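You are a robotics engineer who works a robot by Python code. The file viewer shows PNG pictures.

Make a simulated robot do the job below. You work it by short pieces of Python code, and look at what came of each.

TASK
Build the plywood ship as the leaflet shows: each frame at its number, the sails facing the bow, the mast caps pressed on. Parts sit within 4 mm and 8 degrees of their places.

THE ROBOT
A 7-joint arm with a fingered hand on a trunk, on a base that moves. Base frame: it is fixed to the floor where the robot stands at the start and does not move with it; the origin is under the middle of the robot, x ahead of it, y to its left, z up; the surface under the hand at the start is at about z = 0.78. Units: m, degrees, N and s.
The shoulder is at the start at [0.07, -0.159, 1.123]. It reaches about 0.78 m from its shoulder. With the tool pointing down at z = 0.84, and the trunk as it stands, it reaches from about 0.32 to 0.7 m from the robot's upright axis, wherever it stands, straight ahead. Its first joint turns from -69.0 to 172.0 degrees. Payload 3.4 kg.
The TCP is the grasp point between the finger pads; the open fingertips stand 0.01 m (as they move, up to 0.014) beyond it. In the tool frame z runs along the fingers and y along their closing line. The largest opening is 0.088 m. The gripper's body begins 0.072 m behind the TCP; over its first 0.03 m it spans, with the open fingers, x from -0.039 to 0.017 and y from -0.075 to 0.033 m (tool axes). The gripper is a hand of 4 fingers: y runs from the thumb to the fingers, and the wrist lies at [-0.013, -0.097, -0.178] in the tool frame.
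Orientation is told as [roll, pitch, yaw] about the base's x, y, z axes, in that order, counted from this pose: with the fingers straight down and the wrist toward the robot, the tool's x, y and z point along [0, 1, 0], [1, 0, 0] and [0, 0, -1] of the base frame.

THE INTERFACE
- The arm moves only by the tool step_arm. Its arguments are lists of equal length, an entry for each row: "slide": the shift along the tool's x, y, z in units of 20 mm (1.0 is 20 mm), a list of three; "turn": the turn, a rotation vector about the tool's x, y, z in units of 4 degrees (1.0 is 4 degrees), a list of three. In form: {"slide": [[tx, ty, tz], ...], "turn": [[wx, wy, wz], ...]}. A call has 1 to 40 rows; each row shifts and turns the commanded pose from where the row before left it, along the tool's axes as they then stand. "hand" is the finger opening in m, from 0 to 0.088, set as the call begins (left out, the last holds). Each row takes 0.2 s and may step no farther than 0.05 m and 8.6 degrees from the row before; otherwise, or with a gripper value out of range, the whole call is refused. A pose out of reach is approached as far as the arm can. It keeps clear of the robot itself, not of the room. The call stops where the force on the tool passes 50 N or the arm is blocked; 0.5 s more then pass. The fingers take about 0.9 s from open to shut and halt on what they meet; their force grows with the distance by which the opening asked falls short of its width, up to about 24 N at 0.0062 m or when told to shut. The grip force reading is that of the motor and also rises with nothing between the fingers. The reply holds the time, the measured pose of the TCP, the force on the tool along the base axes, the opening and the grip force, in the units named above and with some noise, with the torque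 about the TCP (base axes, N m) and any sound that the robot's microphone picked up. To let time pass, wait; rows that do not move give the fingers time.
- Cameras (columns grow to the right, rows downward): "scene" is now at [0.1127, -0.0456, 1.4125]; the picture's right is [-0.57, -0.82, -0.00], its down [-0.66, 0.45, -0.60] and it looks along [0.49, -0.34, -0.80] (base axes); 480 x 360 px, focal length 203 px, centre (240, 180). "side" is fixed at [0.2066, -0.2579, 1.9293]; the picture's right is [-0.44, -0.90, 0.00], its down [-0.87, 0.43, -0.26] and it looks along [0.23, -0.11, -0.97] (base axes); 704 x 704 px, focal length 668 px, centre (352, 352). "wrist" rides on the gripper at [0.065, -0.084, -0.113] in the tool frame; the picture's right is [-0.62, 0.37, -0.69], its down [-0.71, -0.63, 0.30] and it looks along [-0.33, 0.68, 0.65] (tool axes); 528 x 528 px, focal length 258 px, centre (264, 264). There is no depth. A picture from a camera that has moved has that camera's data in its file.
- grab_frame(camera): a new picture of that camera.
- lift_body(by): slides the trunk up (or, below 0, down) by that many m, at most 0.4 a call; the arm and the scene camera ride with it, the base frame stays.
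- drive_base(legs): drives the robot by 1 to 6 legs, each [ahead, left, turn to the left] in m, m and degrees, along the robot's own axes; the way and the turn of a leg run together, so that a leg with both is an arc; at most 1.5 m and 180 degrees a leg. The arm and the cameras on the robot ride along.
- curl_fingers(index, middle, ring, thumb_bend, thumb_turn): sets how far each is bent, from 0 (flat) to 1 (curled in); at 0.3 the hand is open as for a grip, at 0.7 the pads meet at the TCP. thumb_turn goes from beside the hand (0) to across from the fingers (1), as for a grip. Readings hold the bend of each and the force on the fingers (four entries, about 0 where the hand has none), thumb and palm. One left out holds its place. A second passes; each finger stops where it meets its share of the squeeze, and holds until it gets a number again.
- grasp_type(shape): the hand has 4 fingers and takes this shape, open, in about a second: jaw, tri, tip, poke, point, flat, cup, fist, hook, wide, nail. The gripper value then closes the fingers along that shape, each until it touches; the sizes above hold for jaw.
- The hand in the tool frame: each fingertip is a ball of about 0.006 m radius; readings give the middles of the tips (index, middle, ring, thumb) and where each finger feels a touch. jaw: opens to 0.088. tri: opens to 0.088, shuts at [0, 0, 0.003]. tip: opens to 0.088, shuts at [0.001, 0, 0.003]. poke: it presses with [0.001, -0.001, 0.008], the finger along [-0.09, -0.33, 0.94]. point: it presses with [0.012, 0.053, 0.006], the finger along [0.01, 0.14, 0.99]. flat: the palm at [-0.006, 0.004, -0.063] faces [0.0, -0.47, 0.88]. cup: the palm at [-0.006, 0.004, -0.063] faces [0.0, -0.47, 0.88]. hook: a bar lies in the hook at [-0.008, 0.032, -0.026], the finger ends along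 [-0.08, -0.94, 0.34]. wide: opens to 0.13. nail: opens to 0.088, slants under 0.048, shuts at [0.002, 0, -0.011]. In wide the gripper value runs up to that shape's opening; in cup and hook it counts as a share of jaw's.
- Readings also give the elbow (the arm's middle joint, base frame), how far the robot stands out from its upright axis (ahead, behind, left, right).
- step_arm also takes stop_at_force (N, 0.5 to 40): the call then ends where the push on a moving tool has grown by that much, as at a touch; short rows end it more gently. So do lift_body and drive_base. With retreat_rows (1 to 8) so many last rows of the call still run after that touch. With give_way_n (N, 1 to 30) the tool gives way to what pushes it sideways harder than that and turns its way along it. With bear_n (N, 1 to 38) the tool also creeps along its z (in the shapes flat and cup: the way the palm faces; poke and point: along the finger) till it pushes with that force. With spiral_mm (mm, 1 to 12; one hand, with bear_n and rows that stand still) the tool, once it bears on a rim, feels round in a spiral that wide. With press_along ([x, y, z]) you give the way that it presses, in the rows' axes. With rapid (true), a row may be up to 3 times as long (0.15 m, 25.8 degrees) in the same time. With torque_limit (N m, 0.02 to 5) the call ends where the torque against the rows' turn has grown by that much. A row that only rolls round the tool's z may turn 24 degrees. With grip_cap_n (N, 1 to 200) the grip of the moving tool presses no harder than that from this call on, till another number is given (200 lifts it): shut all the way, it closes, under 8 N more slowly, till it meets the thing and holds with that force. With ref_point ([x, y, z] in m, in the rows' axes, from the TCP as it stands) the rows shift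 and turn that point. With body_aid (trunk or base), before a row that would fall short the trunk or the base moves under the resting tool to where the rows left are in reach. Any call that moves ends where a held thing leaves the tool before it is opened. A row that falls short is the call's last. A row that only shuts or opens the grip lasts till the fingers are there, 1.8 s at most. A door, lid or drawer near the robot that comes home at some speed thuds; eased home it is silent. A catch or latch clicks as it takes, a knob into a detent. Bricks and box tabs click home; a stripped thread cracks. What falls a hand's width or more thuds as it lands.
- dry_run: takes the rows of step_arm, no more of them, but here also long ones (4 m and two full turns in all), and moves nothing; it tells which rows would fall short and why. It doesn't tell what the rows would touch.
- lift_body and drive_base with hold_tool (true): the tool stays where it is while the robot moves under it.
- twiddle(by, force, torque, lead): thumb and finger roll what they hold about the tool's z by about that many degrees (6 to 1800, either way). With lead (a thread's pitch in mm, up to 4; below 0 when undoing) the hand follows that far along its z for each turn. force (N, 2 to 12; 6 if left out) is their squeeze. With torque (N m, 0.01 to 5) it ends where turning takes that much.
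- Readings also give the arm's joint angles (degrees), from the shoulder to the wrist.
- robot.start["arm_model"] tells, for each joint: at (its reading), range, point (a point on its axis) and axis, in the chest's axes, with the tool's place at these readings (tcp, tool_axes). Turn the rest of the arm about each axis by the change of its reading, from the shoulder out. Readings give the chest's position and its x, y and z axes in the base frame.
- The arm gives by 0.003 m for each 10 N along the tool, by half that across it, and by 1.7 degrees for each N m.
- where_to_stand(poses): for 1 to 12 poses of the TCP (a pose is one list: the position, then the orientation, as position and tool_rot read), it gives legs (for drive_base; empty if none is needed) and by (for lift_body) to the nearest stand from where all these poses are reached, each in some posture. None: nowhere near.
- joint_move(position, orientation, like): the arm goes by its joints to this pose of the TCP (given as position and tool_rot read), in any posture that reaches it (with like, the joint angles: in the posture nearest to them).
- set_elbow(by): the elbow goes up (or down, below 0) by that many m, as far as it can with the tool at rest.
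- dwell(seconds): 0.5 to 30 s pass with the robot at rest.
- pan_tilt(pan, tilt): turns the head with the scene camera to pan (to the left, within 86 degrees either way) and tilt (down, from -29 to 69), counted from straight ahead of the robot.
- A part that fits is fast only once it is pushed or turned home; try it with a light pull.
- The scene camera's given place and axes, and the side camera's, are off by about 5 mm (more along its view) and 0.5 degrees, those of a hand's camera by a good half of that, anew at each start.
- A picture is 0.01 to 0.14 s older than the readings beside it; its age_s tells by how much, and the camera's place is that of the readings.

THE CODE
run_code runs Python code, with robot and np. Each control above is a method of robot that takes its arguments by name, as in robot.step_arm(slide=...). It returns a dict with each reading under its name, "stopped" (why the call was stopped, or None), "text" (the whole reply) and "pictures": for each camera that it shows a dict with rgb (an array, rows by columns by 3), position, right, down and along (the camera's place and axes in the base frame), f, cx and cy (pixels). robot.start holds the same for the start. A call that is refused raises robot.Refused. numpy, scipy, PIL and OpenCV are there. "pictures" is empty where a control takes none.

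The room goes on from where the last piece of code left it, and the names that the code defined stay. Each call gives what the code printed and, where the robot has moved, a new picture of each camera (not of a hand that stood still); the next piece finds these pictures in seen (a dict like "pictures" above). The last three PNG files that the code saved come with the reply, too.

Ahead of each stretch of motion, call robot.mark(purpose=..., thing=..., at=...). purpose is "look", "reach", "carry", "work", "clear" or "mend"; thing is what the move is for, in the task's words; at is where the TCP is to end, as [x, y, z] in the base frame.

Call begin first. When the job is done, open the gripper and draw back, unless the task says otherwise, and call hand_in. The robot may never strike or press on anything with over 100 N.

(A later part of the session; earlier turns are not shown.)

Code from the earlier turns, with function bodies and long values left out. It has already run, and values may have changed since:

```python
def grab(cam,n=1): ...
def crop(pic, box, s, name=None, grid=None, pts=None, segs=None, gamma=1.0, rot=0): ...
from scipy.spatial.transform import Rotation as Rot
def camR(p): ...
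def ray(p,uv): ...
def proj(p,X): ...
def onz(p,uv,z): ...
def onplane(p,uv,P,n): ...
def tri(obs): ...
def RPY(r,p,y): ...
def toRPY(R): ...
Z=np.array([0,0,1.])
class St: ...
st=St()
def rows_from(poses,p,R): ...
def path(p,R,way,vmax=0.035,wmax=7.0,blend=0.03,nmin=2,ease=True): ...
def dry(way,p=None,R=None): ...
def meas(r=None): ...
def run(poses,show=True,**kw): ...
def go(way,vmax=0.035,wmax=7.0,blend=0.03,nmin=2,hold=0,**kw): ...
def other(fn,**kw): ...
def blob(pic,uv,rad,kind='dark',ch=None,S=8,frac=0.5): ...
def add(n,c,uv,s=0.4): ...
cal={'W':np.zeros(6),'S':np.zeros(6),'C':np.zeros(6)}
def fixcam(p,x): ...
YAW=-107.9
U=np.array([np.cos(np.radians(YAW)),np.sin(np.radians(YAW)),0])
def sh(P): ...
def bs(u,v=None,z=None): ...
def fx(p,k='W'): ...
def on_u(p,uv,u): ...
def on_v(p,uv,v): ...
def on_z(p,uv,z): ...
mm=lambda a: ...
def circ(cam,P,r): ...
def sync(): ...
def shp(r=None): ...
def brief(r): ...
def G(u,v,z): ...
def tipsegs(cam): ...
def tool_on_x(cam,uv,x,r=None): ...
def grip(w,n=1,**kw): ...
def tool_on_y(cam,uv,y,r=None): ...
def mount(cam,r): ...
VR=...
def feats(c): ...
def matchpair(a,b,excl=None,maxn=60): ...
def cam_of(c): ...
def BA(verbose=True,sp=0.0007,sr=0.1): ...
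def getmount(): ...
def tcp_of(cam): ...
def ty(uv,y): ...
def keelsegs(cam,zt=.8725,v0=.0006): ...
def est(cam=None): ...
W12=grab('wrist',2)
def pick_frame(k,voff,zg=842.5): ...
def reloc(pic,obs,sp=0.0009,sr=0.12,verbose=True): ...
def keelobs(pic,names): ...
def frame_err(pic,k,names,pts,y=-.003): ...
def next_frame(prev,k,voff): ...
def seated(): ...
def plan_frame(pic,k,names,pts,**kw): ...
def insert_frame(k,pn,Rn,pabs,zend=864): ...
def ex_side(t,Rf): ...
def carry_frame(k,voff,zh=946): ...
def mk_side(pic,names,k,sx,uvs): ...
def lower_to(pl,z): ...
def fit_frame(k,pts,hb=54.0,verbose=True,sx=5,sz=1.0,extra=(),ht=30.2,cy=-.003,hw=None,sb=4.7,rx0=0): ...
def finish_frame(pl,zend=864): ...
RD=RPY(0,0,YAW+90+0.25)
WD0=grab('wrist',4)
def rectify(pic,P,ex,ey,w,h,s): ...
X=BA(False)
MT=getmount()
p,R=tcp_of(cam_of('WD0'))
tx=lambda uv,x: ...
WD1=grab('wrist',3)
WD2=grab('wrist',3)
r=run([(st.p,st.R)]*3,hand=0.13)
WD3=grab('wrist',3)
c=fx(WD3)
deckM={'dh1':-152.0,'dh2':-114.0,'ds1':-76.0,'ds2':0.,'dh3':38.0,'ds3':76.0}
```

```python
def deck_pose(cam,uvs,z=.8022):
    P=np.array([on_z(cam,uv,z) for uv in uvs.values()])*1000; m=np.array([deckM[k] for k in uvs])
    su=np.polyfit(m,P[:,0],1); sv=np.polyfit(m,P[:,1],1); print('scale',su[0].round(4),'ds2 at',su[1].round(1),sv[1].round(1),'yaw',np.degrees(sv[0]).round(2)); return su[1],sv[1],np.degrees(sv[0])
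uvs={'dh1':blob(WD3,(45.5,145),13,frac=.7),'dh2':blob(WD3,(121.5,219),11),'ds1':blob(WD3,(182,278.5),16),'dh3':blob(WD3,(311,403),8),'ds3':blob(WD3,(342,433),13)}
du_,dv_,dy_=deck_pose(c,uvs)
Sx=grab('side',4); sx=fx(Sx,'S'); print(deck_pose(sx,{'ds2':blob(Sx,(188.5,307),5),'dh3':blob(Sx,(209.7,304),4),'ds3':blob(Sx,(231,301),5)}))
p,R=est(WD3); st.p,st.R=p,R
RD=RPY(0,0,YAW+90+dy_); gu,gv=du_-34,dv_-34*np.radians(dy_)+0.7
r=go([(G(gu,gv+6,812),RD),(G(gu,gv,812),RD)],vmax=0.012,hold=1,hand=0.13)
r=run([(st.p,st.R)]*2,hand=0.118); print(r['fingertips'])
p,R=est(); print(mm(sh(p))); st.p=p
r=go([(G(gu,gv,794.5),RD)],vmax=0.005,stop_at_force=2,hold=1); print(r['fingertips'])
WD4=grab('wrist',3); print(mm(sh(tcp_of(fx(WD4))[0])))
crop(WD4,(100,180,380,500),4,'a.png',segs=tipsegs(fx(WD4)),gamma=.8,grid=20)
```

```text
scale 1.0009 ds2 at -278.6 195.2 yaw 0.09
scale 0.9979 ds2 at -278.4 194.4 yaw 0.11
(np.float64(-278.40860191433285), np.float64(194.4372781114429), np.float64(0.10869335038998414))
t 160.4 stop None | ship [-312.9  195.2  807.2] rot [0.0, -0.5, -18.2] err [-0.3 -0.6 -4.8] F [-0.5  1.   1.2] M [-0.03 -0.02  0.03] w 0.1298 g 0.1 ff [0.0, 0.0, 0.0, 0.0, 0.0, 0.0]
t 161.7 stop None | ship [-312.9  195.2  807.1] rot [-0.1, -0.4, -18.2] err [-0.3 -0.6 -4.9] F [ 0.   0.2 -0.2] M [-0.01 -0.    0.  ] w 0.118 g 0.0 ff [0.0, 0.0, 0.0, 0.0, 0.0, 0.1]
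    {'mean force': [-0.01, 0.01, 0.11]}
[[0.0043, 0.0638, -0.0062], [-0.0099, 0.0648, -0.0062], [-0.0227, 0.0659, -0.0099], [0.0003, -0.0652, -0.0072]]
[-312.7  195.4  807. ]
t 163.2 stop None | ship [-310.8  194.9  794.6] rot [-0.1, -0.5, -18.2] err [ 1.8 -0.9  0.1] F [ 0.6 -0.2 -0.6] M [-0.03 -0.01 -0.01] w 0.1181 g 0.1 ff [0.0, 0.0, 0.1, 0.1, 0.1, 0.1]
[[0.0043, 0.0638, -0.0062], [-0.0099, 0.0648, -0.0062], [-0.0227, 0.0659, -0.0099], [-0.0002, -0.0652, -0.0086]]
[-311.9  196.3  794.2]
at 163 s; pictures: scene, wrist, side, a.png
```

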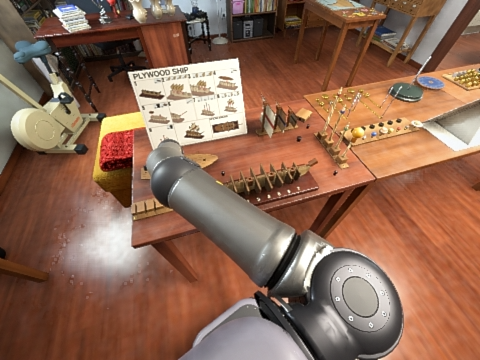

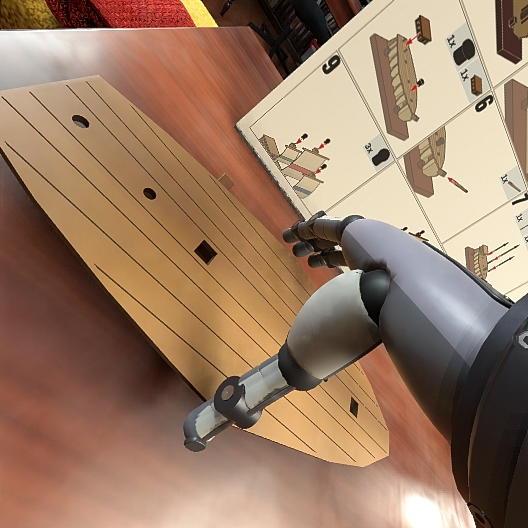

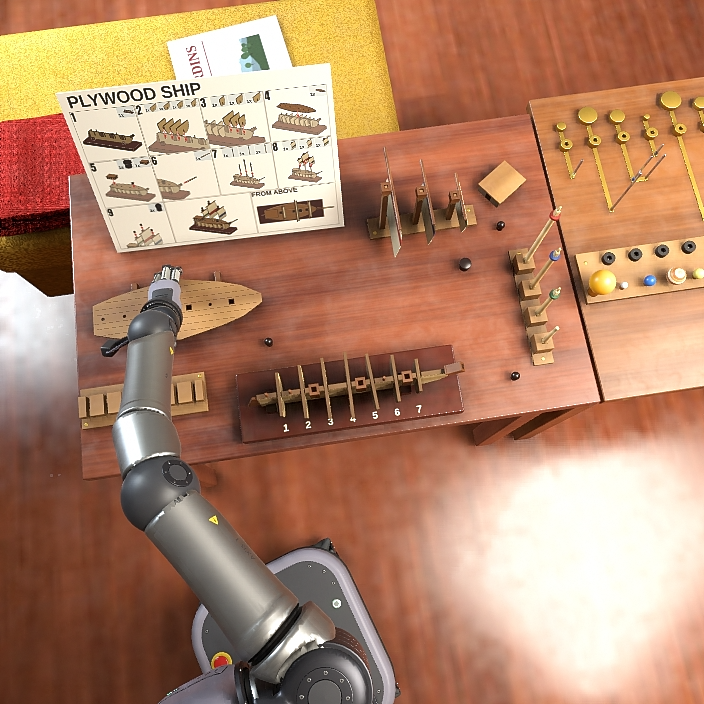

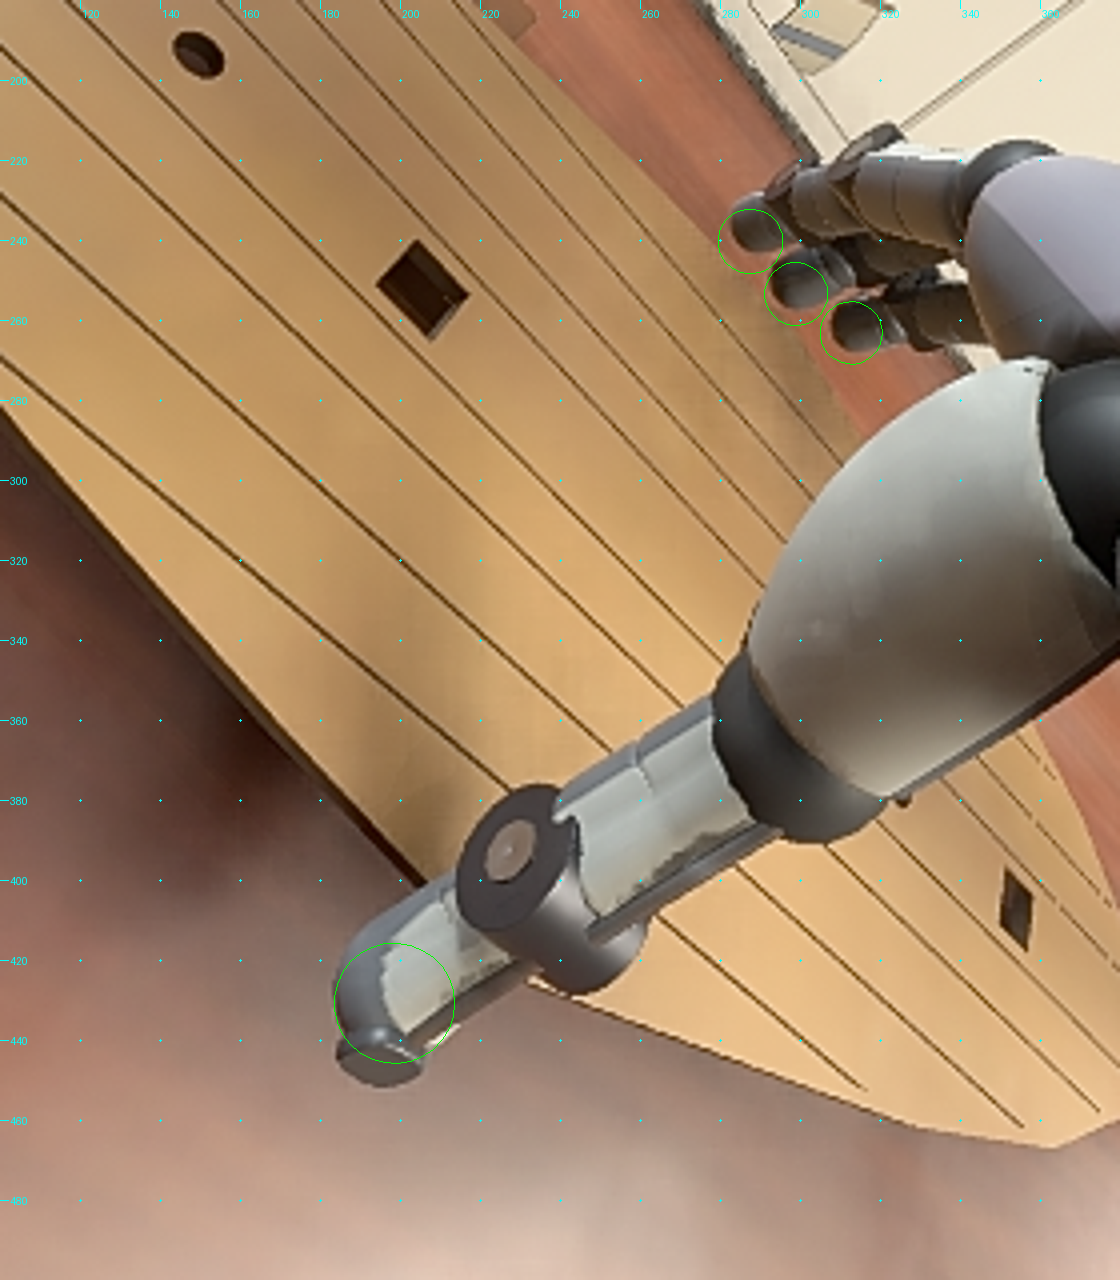

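```python
r=run([(st.p,st.R)]*4,hand=0.10,grip_cap_n=7); print(r['fingertips'],r['bend'])
WD5=grab('wrist',3); print(mm(sh(tcp_of(fx(WD5))[0])))
crop(WD5,(100,180,380,500),4,'a.png',segs=tipsegs(fx(WD5)),gamma=.8,grid=20)
```

```text
t 164.7 stop None | ship [-312.1  195.   795.4] rot [0.0, -0.4, -18.0] err [ 0.5 -0.8  0.9] F [-0.8 -0.2  2.1] M [-0.1  -0.02  0.04] w 0.1074 g 6.9 ff [3.2, 3.3, 2.9, 0.0, 10.4, 0.1]
    {'mean force': [-0.41, -0.25, 1.13], 'touch': [[0.0045, 0.0529, -0.0035], [-0.0102, 0.0556, -0.0023], [-0.0232, 0.0546, -0.0045], [0.0005, -0.0566, -0.0042]]}
[[0.0055, 0.0584, -0.0029], [-0.0087, 0.0583, -0.0019], [-0.0227, 0.0579, -0.0035], [0.0002, -0.0602, -0.0042]] [0.25, 0.24, 0.24, 0.0, 1.0]
[-311.5  195.8  795. ]
at 165 s; pictures: scene, wrist, side, a.png
```

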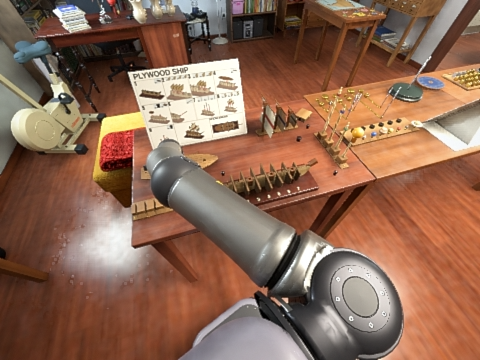

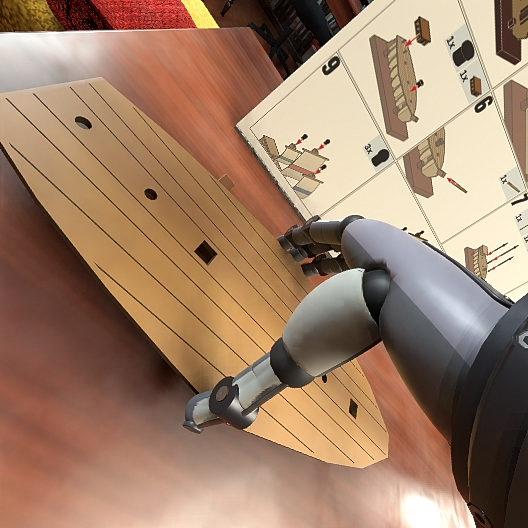

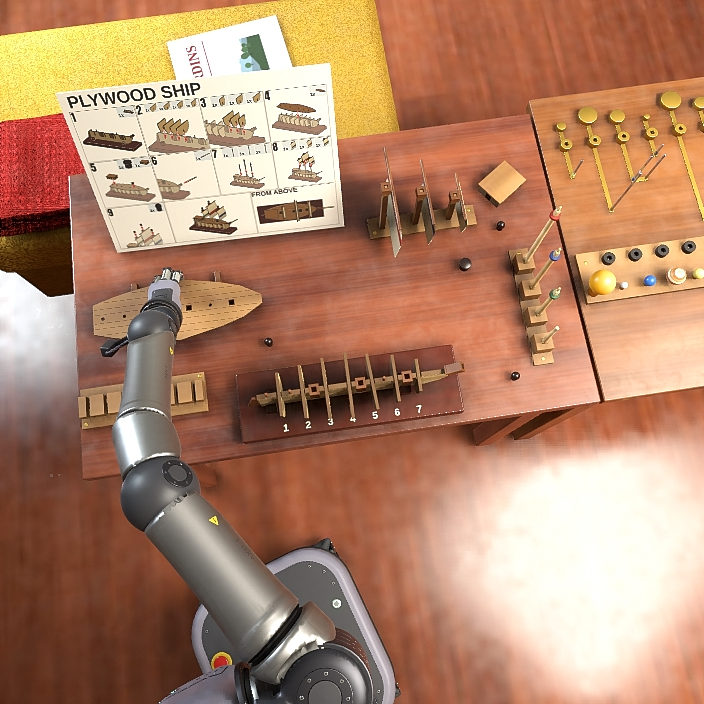

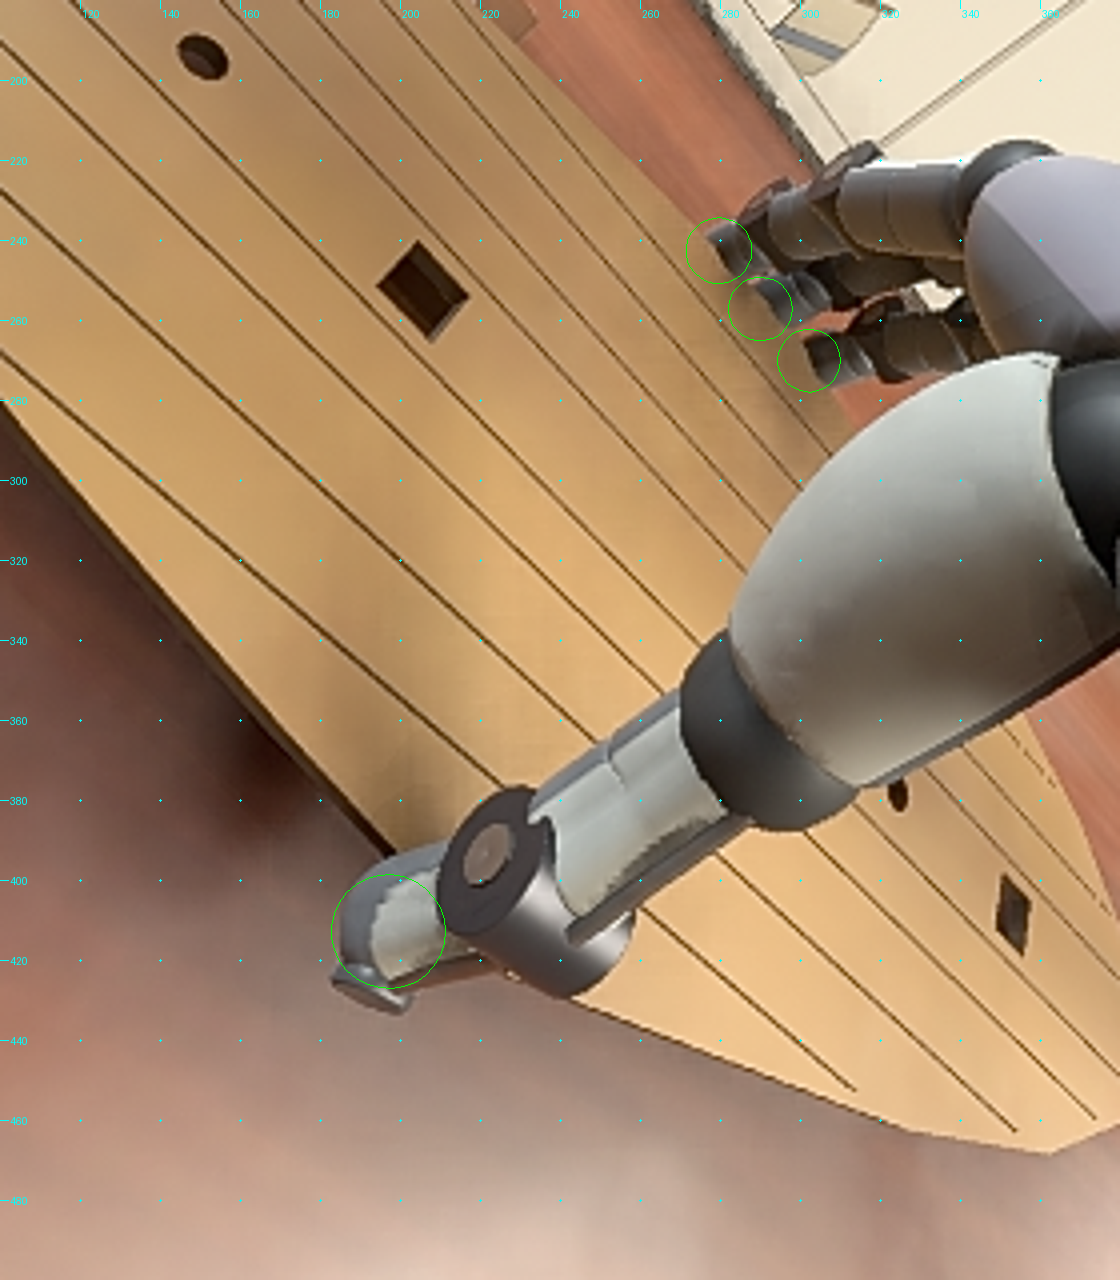

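```python
robot.mark(purpose='carry',thing='deck',at=G(-33,0.6,869).tolist())
r=go([(st.p+Z*0.02,st.R)],vmax=0.006,hold=1); print(r['fingertips'],r['bend'])
WD6=grab('wrist',3)
def holes(pic,g): return {k:blob(pic,uv,rad,frac=fr) for k,(uv,rad,fr) in g.items()}
g0={'dh1':((83,122),13,.7),'dh2':((150.5,194),11,.5),'ds1':((205.5,252),16,.5),'ds3':((353,408),13,.5)}
print({k:np.round(v,1) for k,v in holes(WD5,g0).items()}); print({k:np.round(v,1) for k,v in holes(WD6,g0).items()})
```

```text
t 166.2 stop stopped in row 6: the held thing left the tool; the commanded pose is now the measured one | ship [-312.5  194.9  808. ] rot [-0.1, -0.4, -18.0] err [0. 0. 0.] F [-0.5 -0.5  0.5] M [0.05 0.01 0.01] w 0.099 g 7.0 ff [0.0, 0.0, 0.0, 0.0, 0.1, 0.0]
    {'stopped in row 6': 'the held thing left the tool; the commanded pose is now the measured one'}
[[0.005, 0.053, 0.0001], [-0.0088, 0.0539, 0.0007], [-0.0231, 0.0565, -0.0029], [0.0001, -0.0527, -0.0012]] [0.29, 0.28, 0.25, 0.38, 0.98]
{'dh1': array([ 83.4, 122.8]), 'dh2': array([150.9, 194.3]), 'ds1': array([205.9, 252.7]), 'ds3': array([353.3, 408.7])}
{'dh1': array([ 87.6, 125.1]), 'dh2': array([151.4, 194. ]), 'ds1': array([200.4, 251.7]), 'ds3': array([351.7, 409.6])}
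at 166 s; pictures: scene, wrist, side
```

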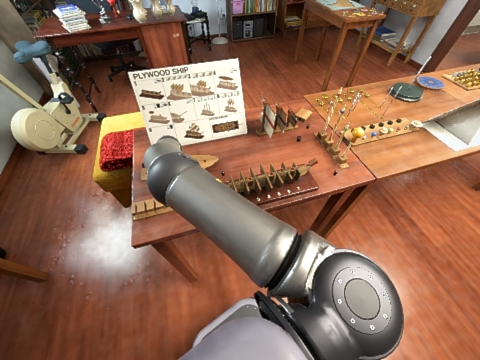

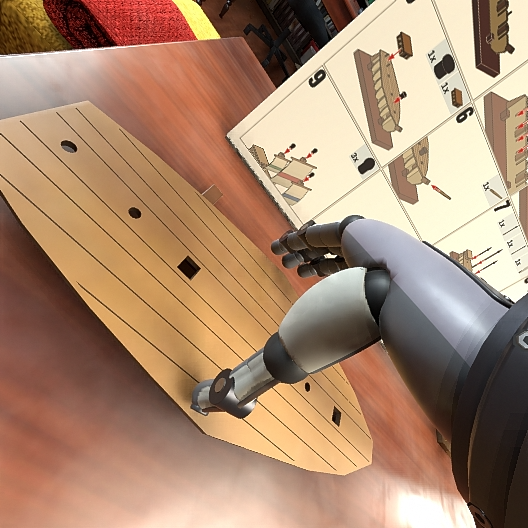

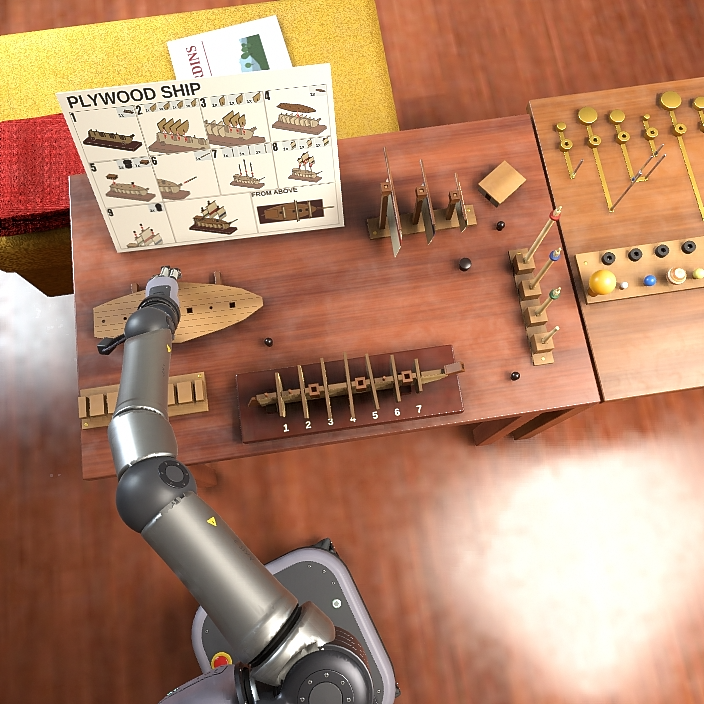

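```python
for nme,uv,xx in [('tri88',(222.5,368),.0053),('w130',(224,392),.0055),('w118',(227,393),.006),('w107',(221,393),.006),('w99',(219.5,384),.006)]: print(nme,mm(tx(uv,xx)))
crop(WD6,(175,345,295,435),10,'a.png',segs=tipsegs(fx(WD6)),gamma=.7,grid=10)
crop(WD6,(260,205,360,295),11,'b.png',segs=tipsegs(fx(WD6)),gamma=.6,grid=10)
c=fx(WD6)
uvs={'dh1':blob(WD6,(68,147),12,frac=.7),'dh2':blob(WD6,(134.5,213),10),'ds1':blob(WD6,(188,267),15),'dh3':blob(WD6,(307,387),8),'ds3':blob(WD6,(337,416),13)}
du_,dv_,dy_=deck_pose(c,uvs); deck_pose(c,uvs,z=.7995)
# deck edge thickness seen in W2 / W12
crop(W12,(215,430,265,528),10,'c.png',gamma=.5,grid=10)
```

```text
tri88 [  5.3 -43.3 -13.4]
w130 [  5.5 -54.1 -23.3]
w118 [  6.  -54.7 -26.3]
w107 [  6.  -54.8 -22.5]
w99 [  6.  -51.1 -18.4]
scale 0.9914 ds2 at -278.2 187.6 yaw -0.77
scale 1.0139 ds2 at -275.9 189.4 yaw -0.78
at 166 s; pictures: a.png, b.png, c.png
```

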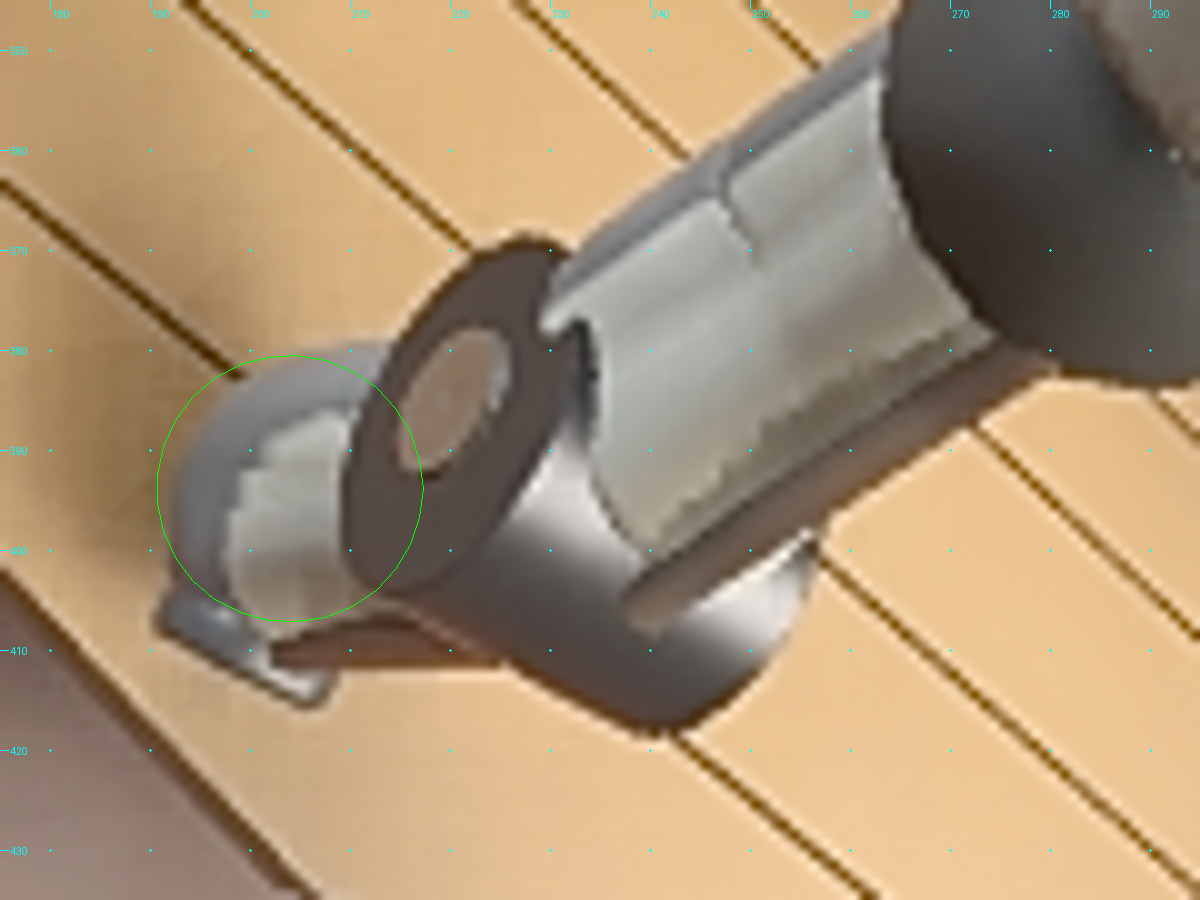

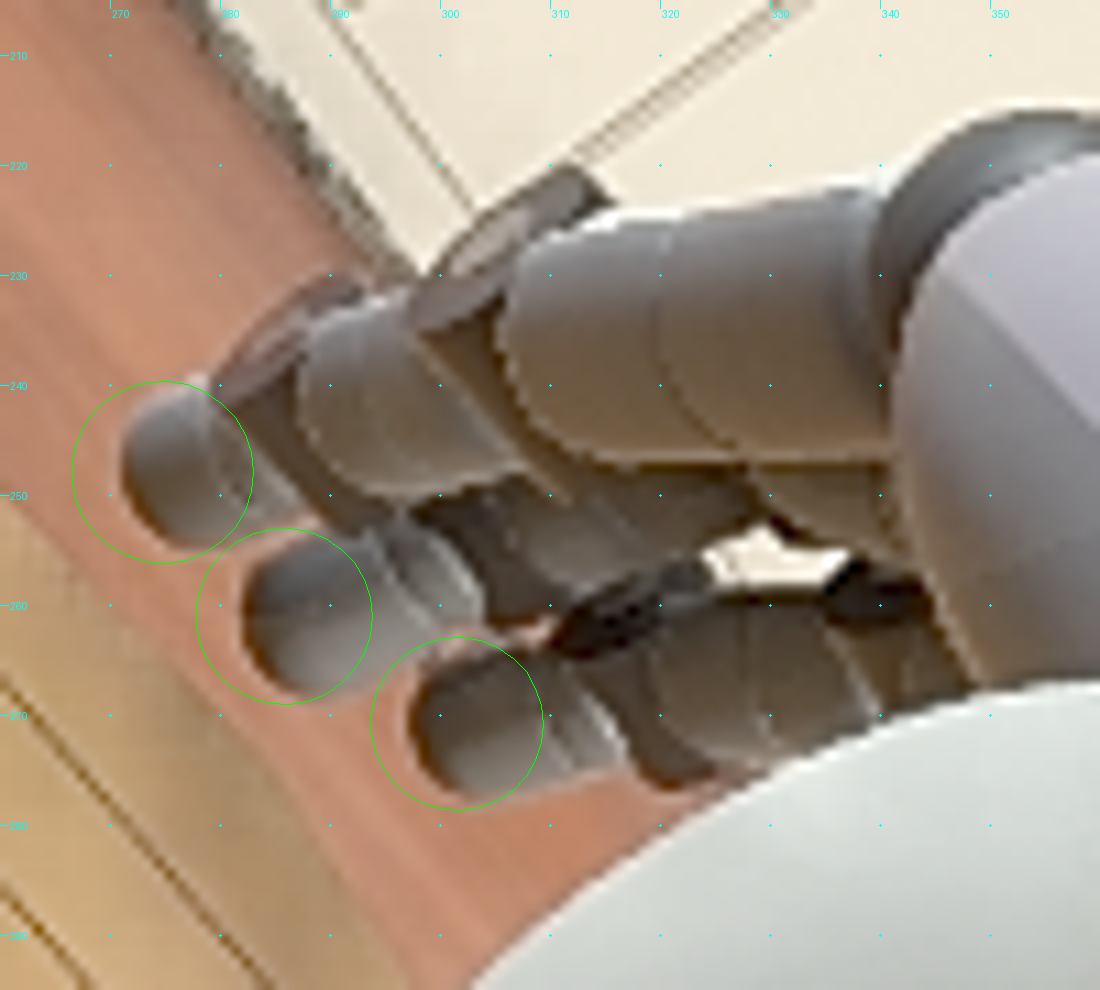

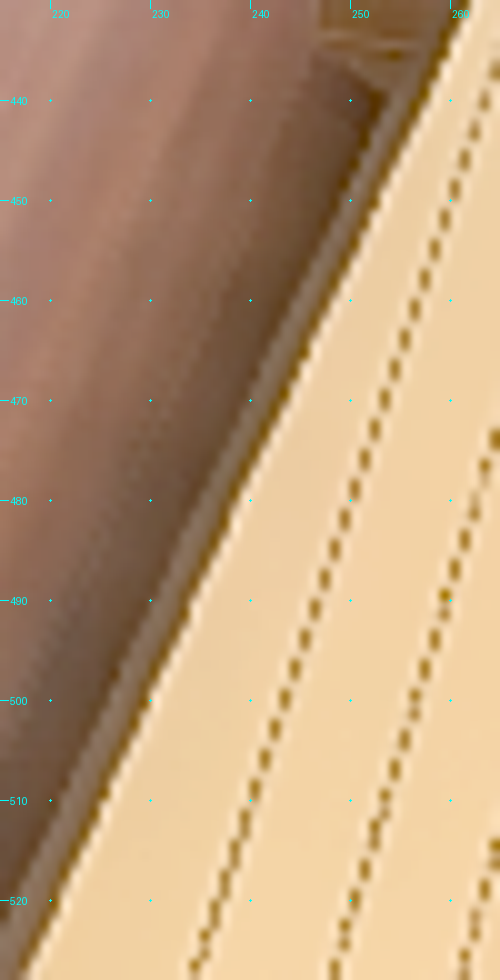

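```python
du_,dv_,dy_=deck_pose(c,uvs,z=.8012)
p,R=est(WD6); st.p=p
RD=Rot.from_rotvec(np.radians(3)*U).as_matrix()@RPY(0,0,YAW+90+dy_); gu,gv=du_-73,dv_-73*np.radians(dy_)+1.2
robot.mark(purpose='mend',thing='deck',at=G(gu,gv,792).tolist())
r=go([(G(gu,gv,811),RD)],vmax=0.012,hold=2,hand=0.113,grip_cap_n=200); print(r['fingertips'])
WD7=grab('wrist',2); p,R=est(WD7); print(mm(sh(p))); st.p=p
r=go([(G(gu,gv,791.5),RD)],vmax=0.005,stop_at_force=2,hold=1); print(r['fingertips'])
WD8=grab('wrist',3); print(mm(sh(tcp_of(fx(WD8))[0])))
crop(WD8,(100,180,380,500),4,'a.png',segs=tipsegs(fx(WD8)),gamma=.8,grid=20)
```

```text
scale 0.9997 ds2 at -277.3 188.3 yaw -0.77
t 168.1 stop None | ship [-350.5  191.4  812.2] rot [0.1, -3.1, -18.5] err [-0.1  1.   1.2] F [-0.2 -0.2 -0.4] M [0.03 0.02 0.04] w 0.1128 g 0.0 ff [0.1, 0.0, 0.1, 0.0, 0.0, 0.0]
    {'mean force': [0.17, 0.38, -0.15]}
[[0.0046, 0.0618, -0.0054], [-0.0088, 0.0633, -0.0032], [-0.0228, 0.0635, -0.0072], [0.0001, -0.0633, -0.006]]
[-351.1  191.6  812.2]
t 169.9 stop None | ship [-348.9  190.2  791.7] rot [0.1, -3.1, -18.5] err [ 1.4 -0.3  0.2] F [-0.1 -0.3  0.2] M [0.02 0.03 0.  ] w 0.1128 g 0.1 ff [0.0, 0.1, 0.0, 0.0, 0.1, 0.0]
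[[0.0046, 0.0618, -0.0054], [-0.0088, 0.0633, -0.0032], [-0.0228, 0.0635, -0.0072], [0.0001, -0.0633, -0.006]]
[-349.3  189.4  792.1]
at 170 s; pictures: scene, wrist, side, a.png
```

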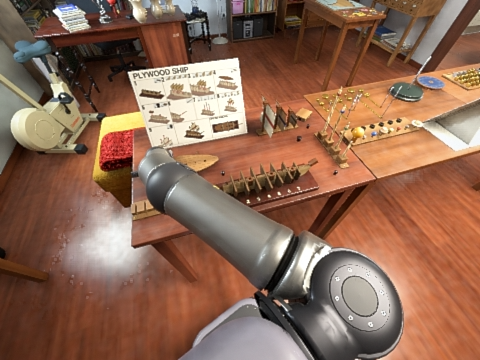

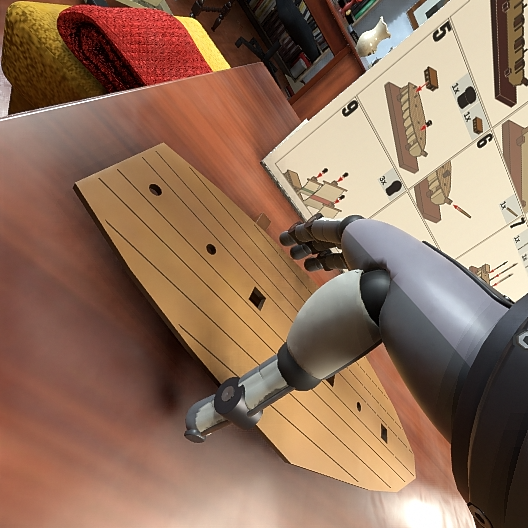

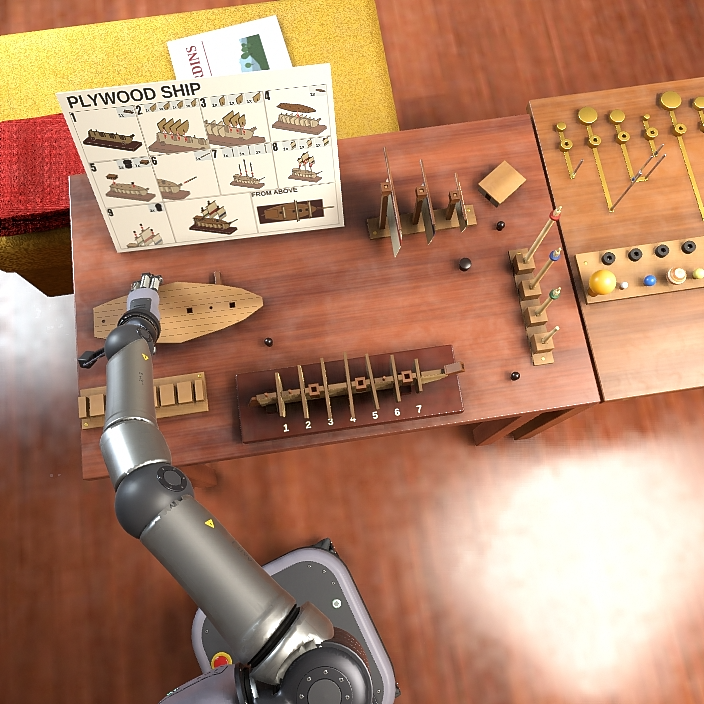

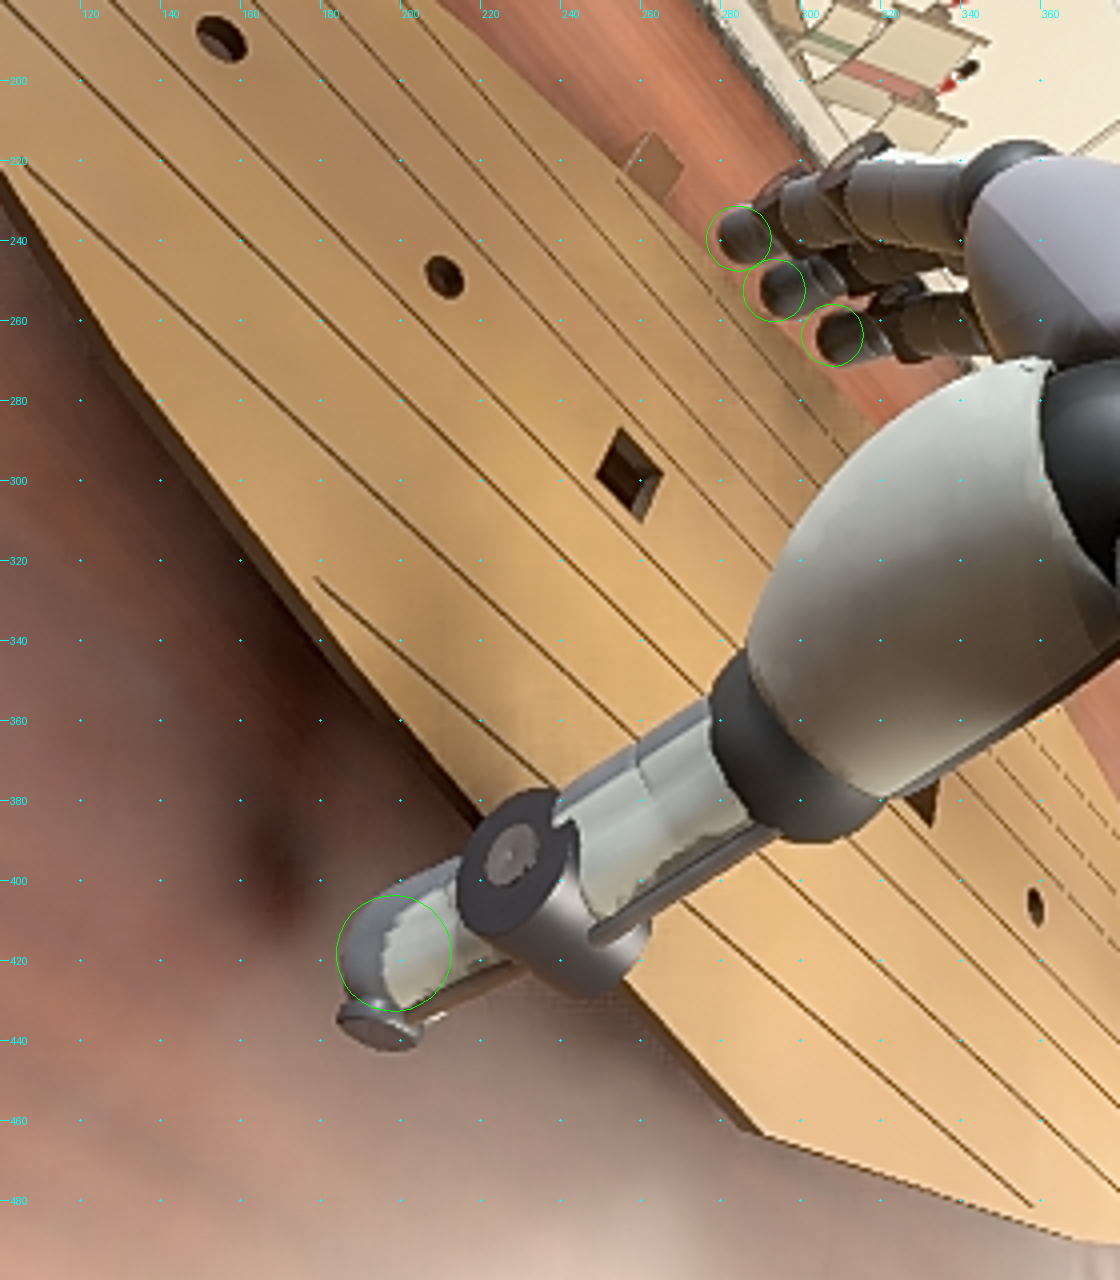

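```python
r=run([(st.p,st.R)]*4,hand=0.088,grip_cap_n=7); print(r['fingertips'],r['bend'])
WD9=grab('wrist',3); print(mm(sh(tcp_of(fx(WD9))[0])))
crop(WD9,(100,180,380,500),4,'a.png',segs=tipsegs(fx(WD9)),gamma=.8,grid=20)
```

```text
t 171.3 stop None | ship [-349.3  188.3  791.9] rot [0.1, -3.1, -18.4] err [ 1.1 -2.2  0.4] F [0.1 0.3 2. ] M [ 0.07 -0.01  0.01] w 0.0957 g 7.4 ff [4.7, 2.6, 1.5, 0.1, 8.2, 0.0]
    {'mean force': [0.28, -0.11, 0.71], 'touch': [[0.0054, 0.047, -0.0047], [-0.0107, 0.0486, -0.0016], [-0.0238, 0.051, -0.0036], [-0.0004, -0.0507, -0.0114]]}
[[0.0054, 0.0532, 0.0008], [-0.0096, 0.0532, 0.0019], [-0.0232, 0.0559, -0.0031], [-0.0001, -0.0569, -0.0016]] [0.28, 0.28, 0.26, 0.09, 0.97]
[-349.8  190.4  791.9]
at 171 s; pictures: scene, wrist, side, a.png
```

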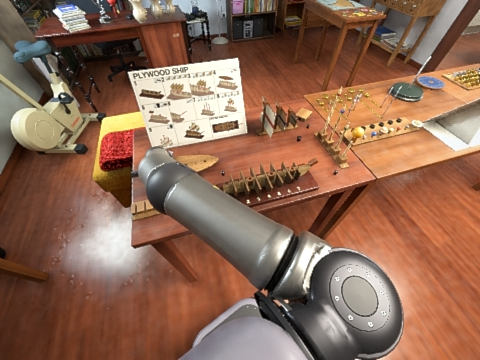

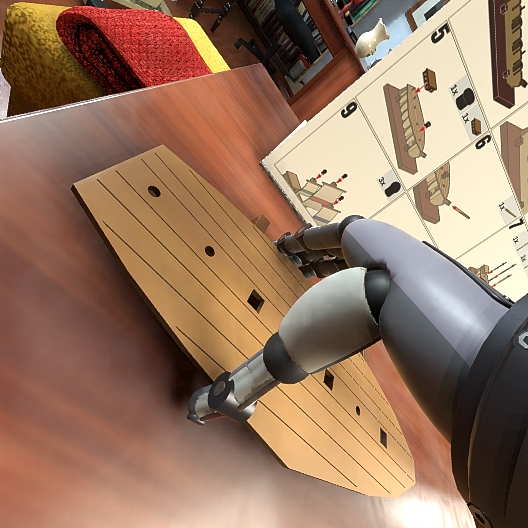

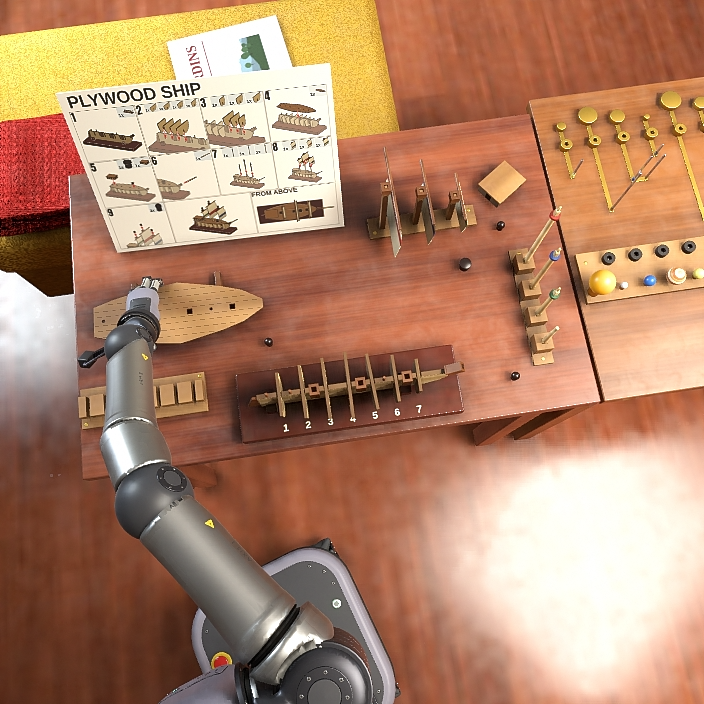

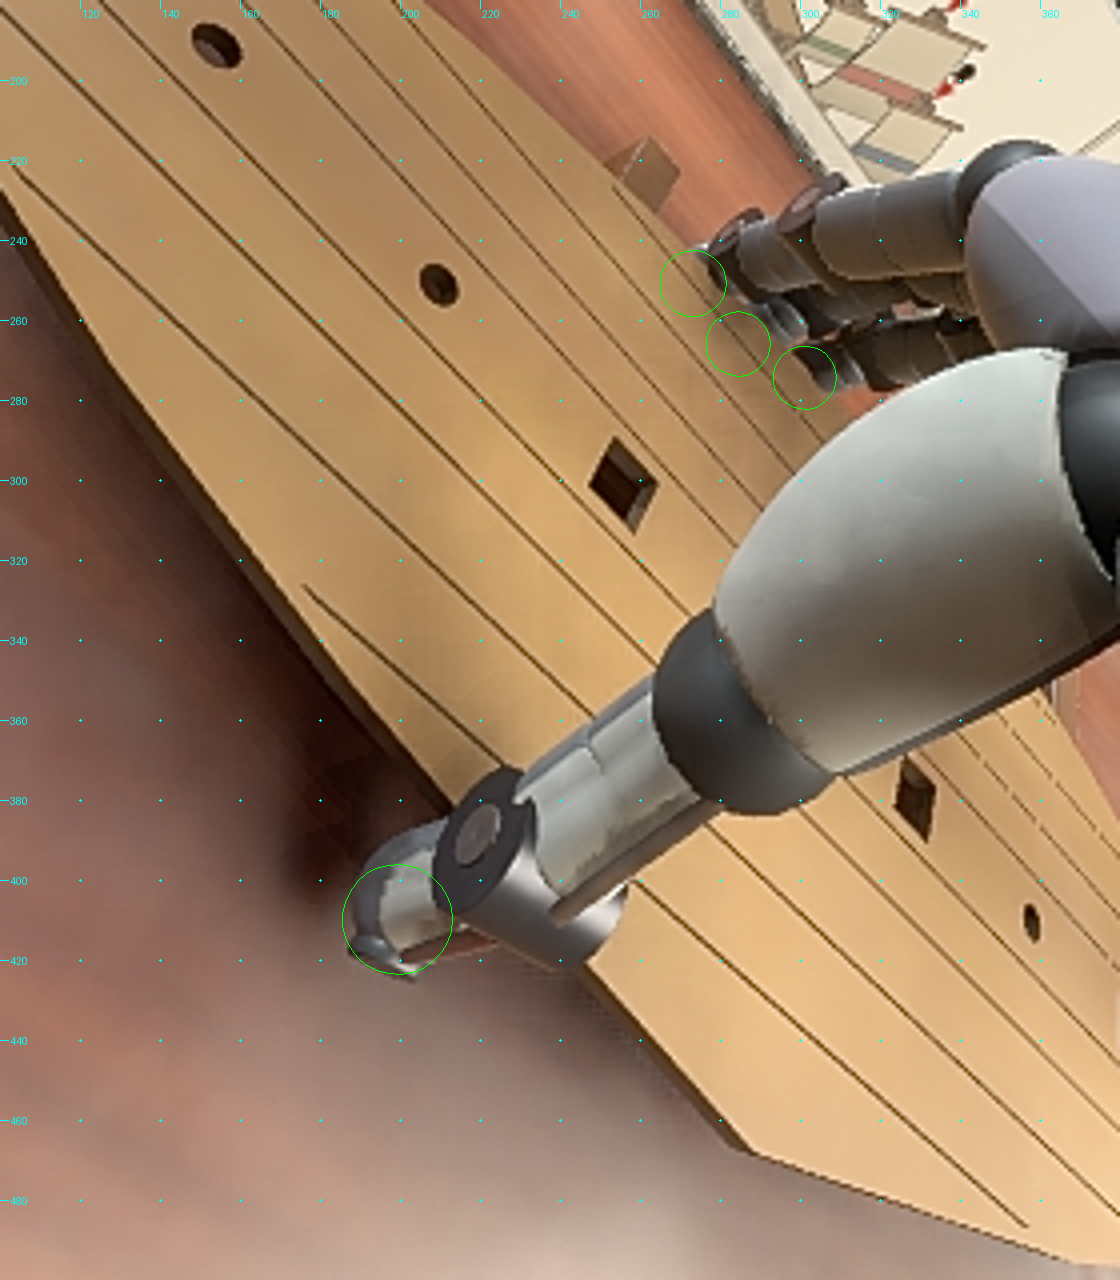

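```python
robot.mark(purpose='carry',thing='deck',at=G(-72,1,866).tolist())
r=go([(st.p+Z*0.02,st.R)],vmax=0.006,hold=2); print(r['fingertips'],r['bend'])
WD10=grab('wrist',3)
crop(WD10,(60,130,420,500),3,'a.png',segs=tipsegs(fx(WD10)),gamma=.8,grid=20)
```

```text
t 173.0 stop None | ship [-349.5  190.4  810.5] rot [0.1, -3.1, -18.5] err [ 0.8 -0.1 -1. ] F [-0.5 -0.2 -0.6] M [0.01 0.04 0.  ] w 0.0952 g 7.3 ff [4.6, 2.9, 1.6, 0.1, 8.9, 0.0]
    {'mean force': [-0.13, -0.19, -0.38], 'touch': [[0.0051, 0.0475, -0.0042], [-0.0102, 0.0491, 0.0], [-0.023, 0.0511, -0.0037], [0.0007, -0.0508, -0.0097]]}
[[0.0054, 0.0532, 0.0008], [-0.0096, 0.0532, 0.0019], [-0.0232, 0.0559, -0.0031], [-0.0001, -0.0569, -0.0016]] [0.28, 0.28, 0.26, 0.11, 0.97]
at 173 s; pictures: scene, wrist, side, a.png
```

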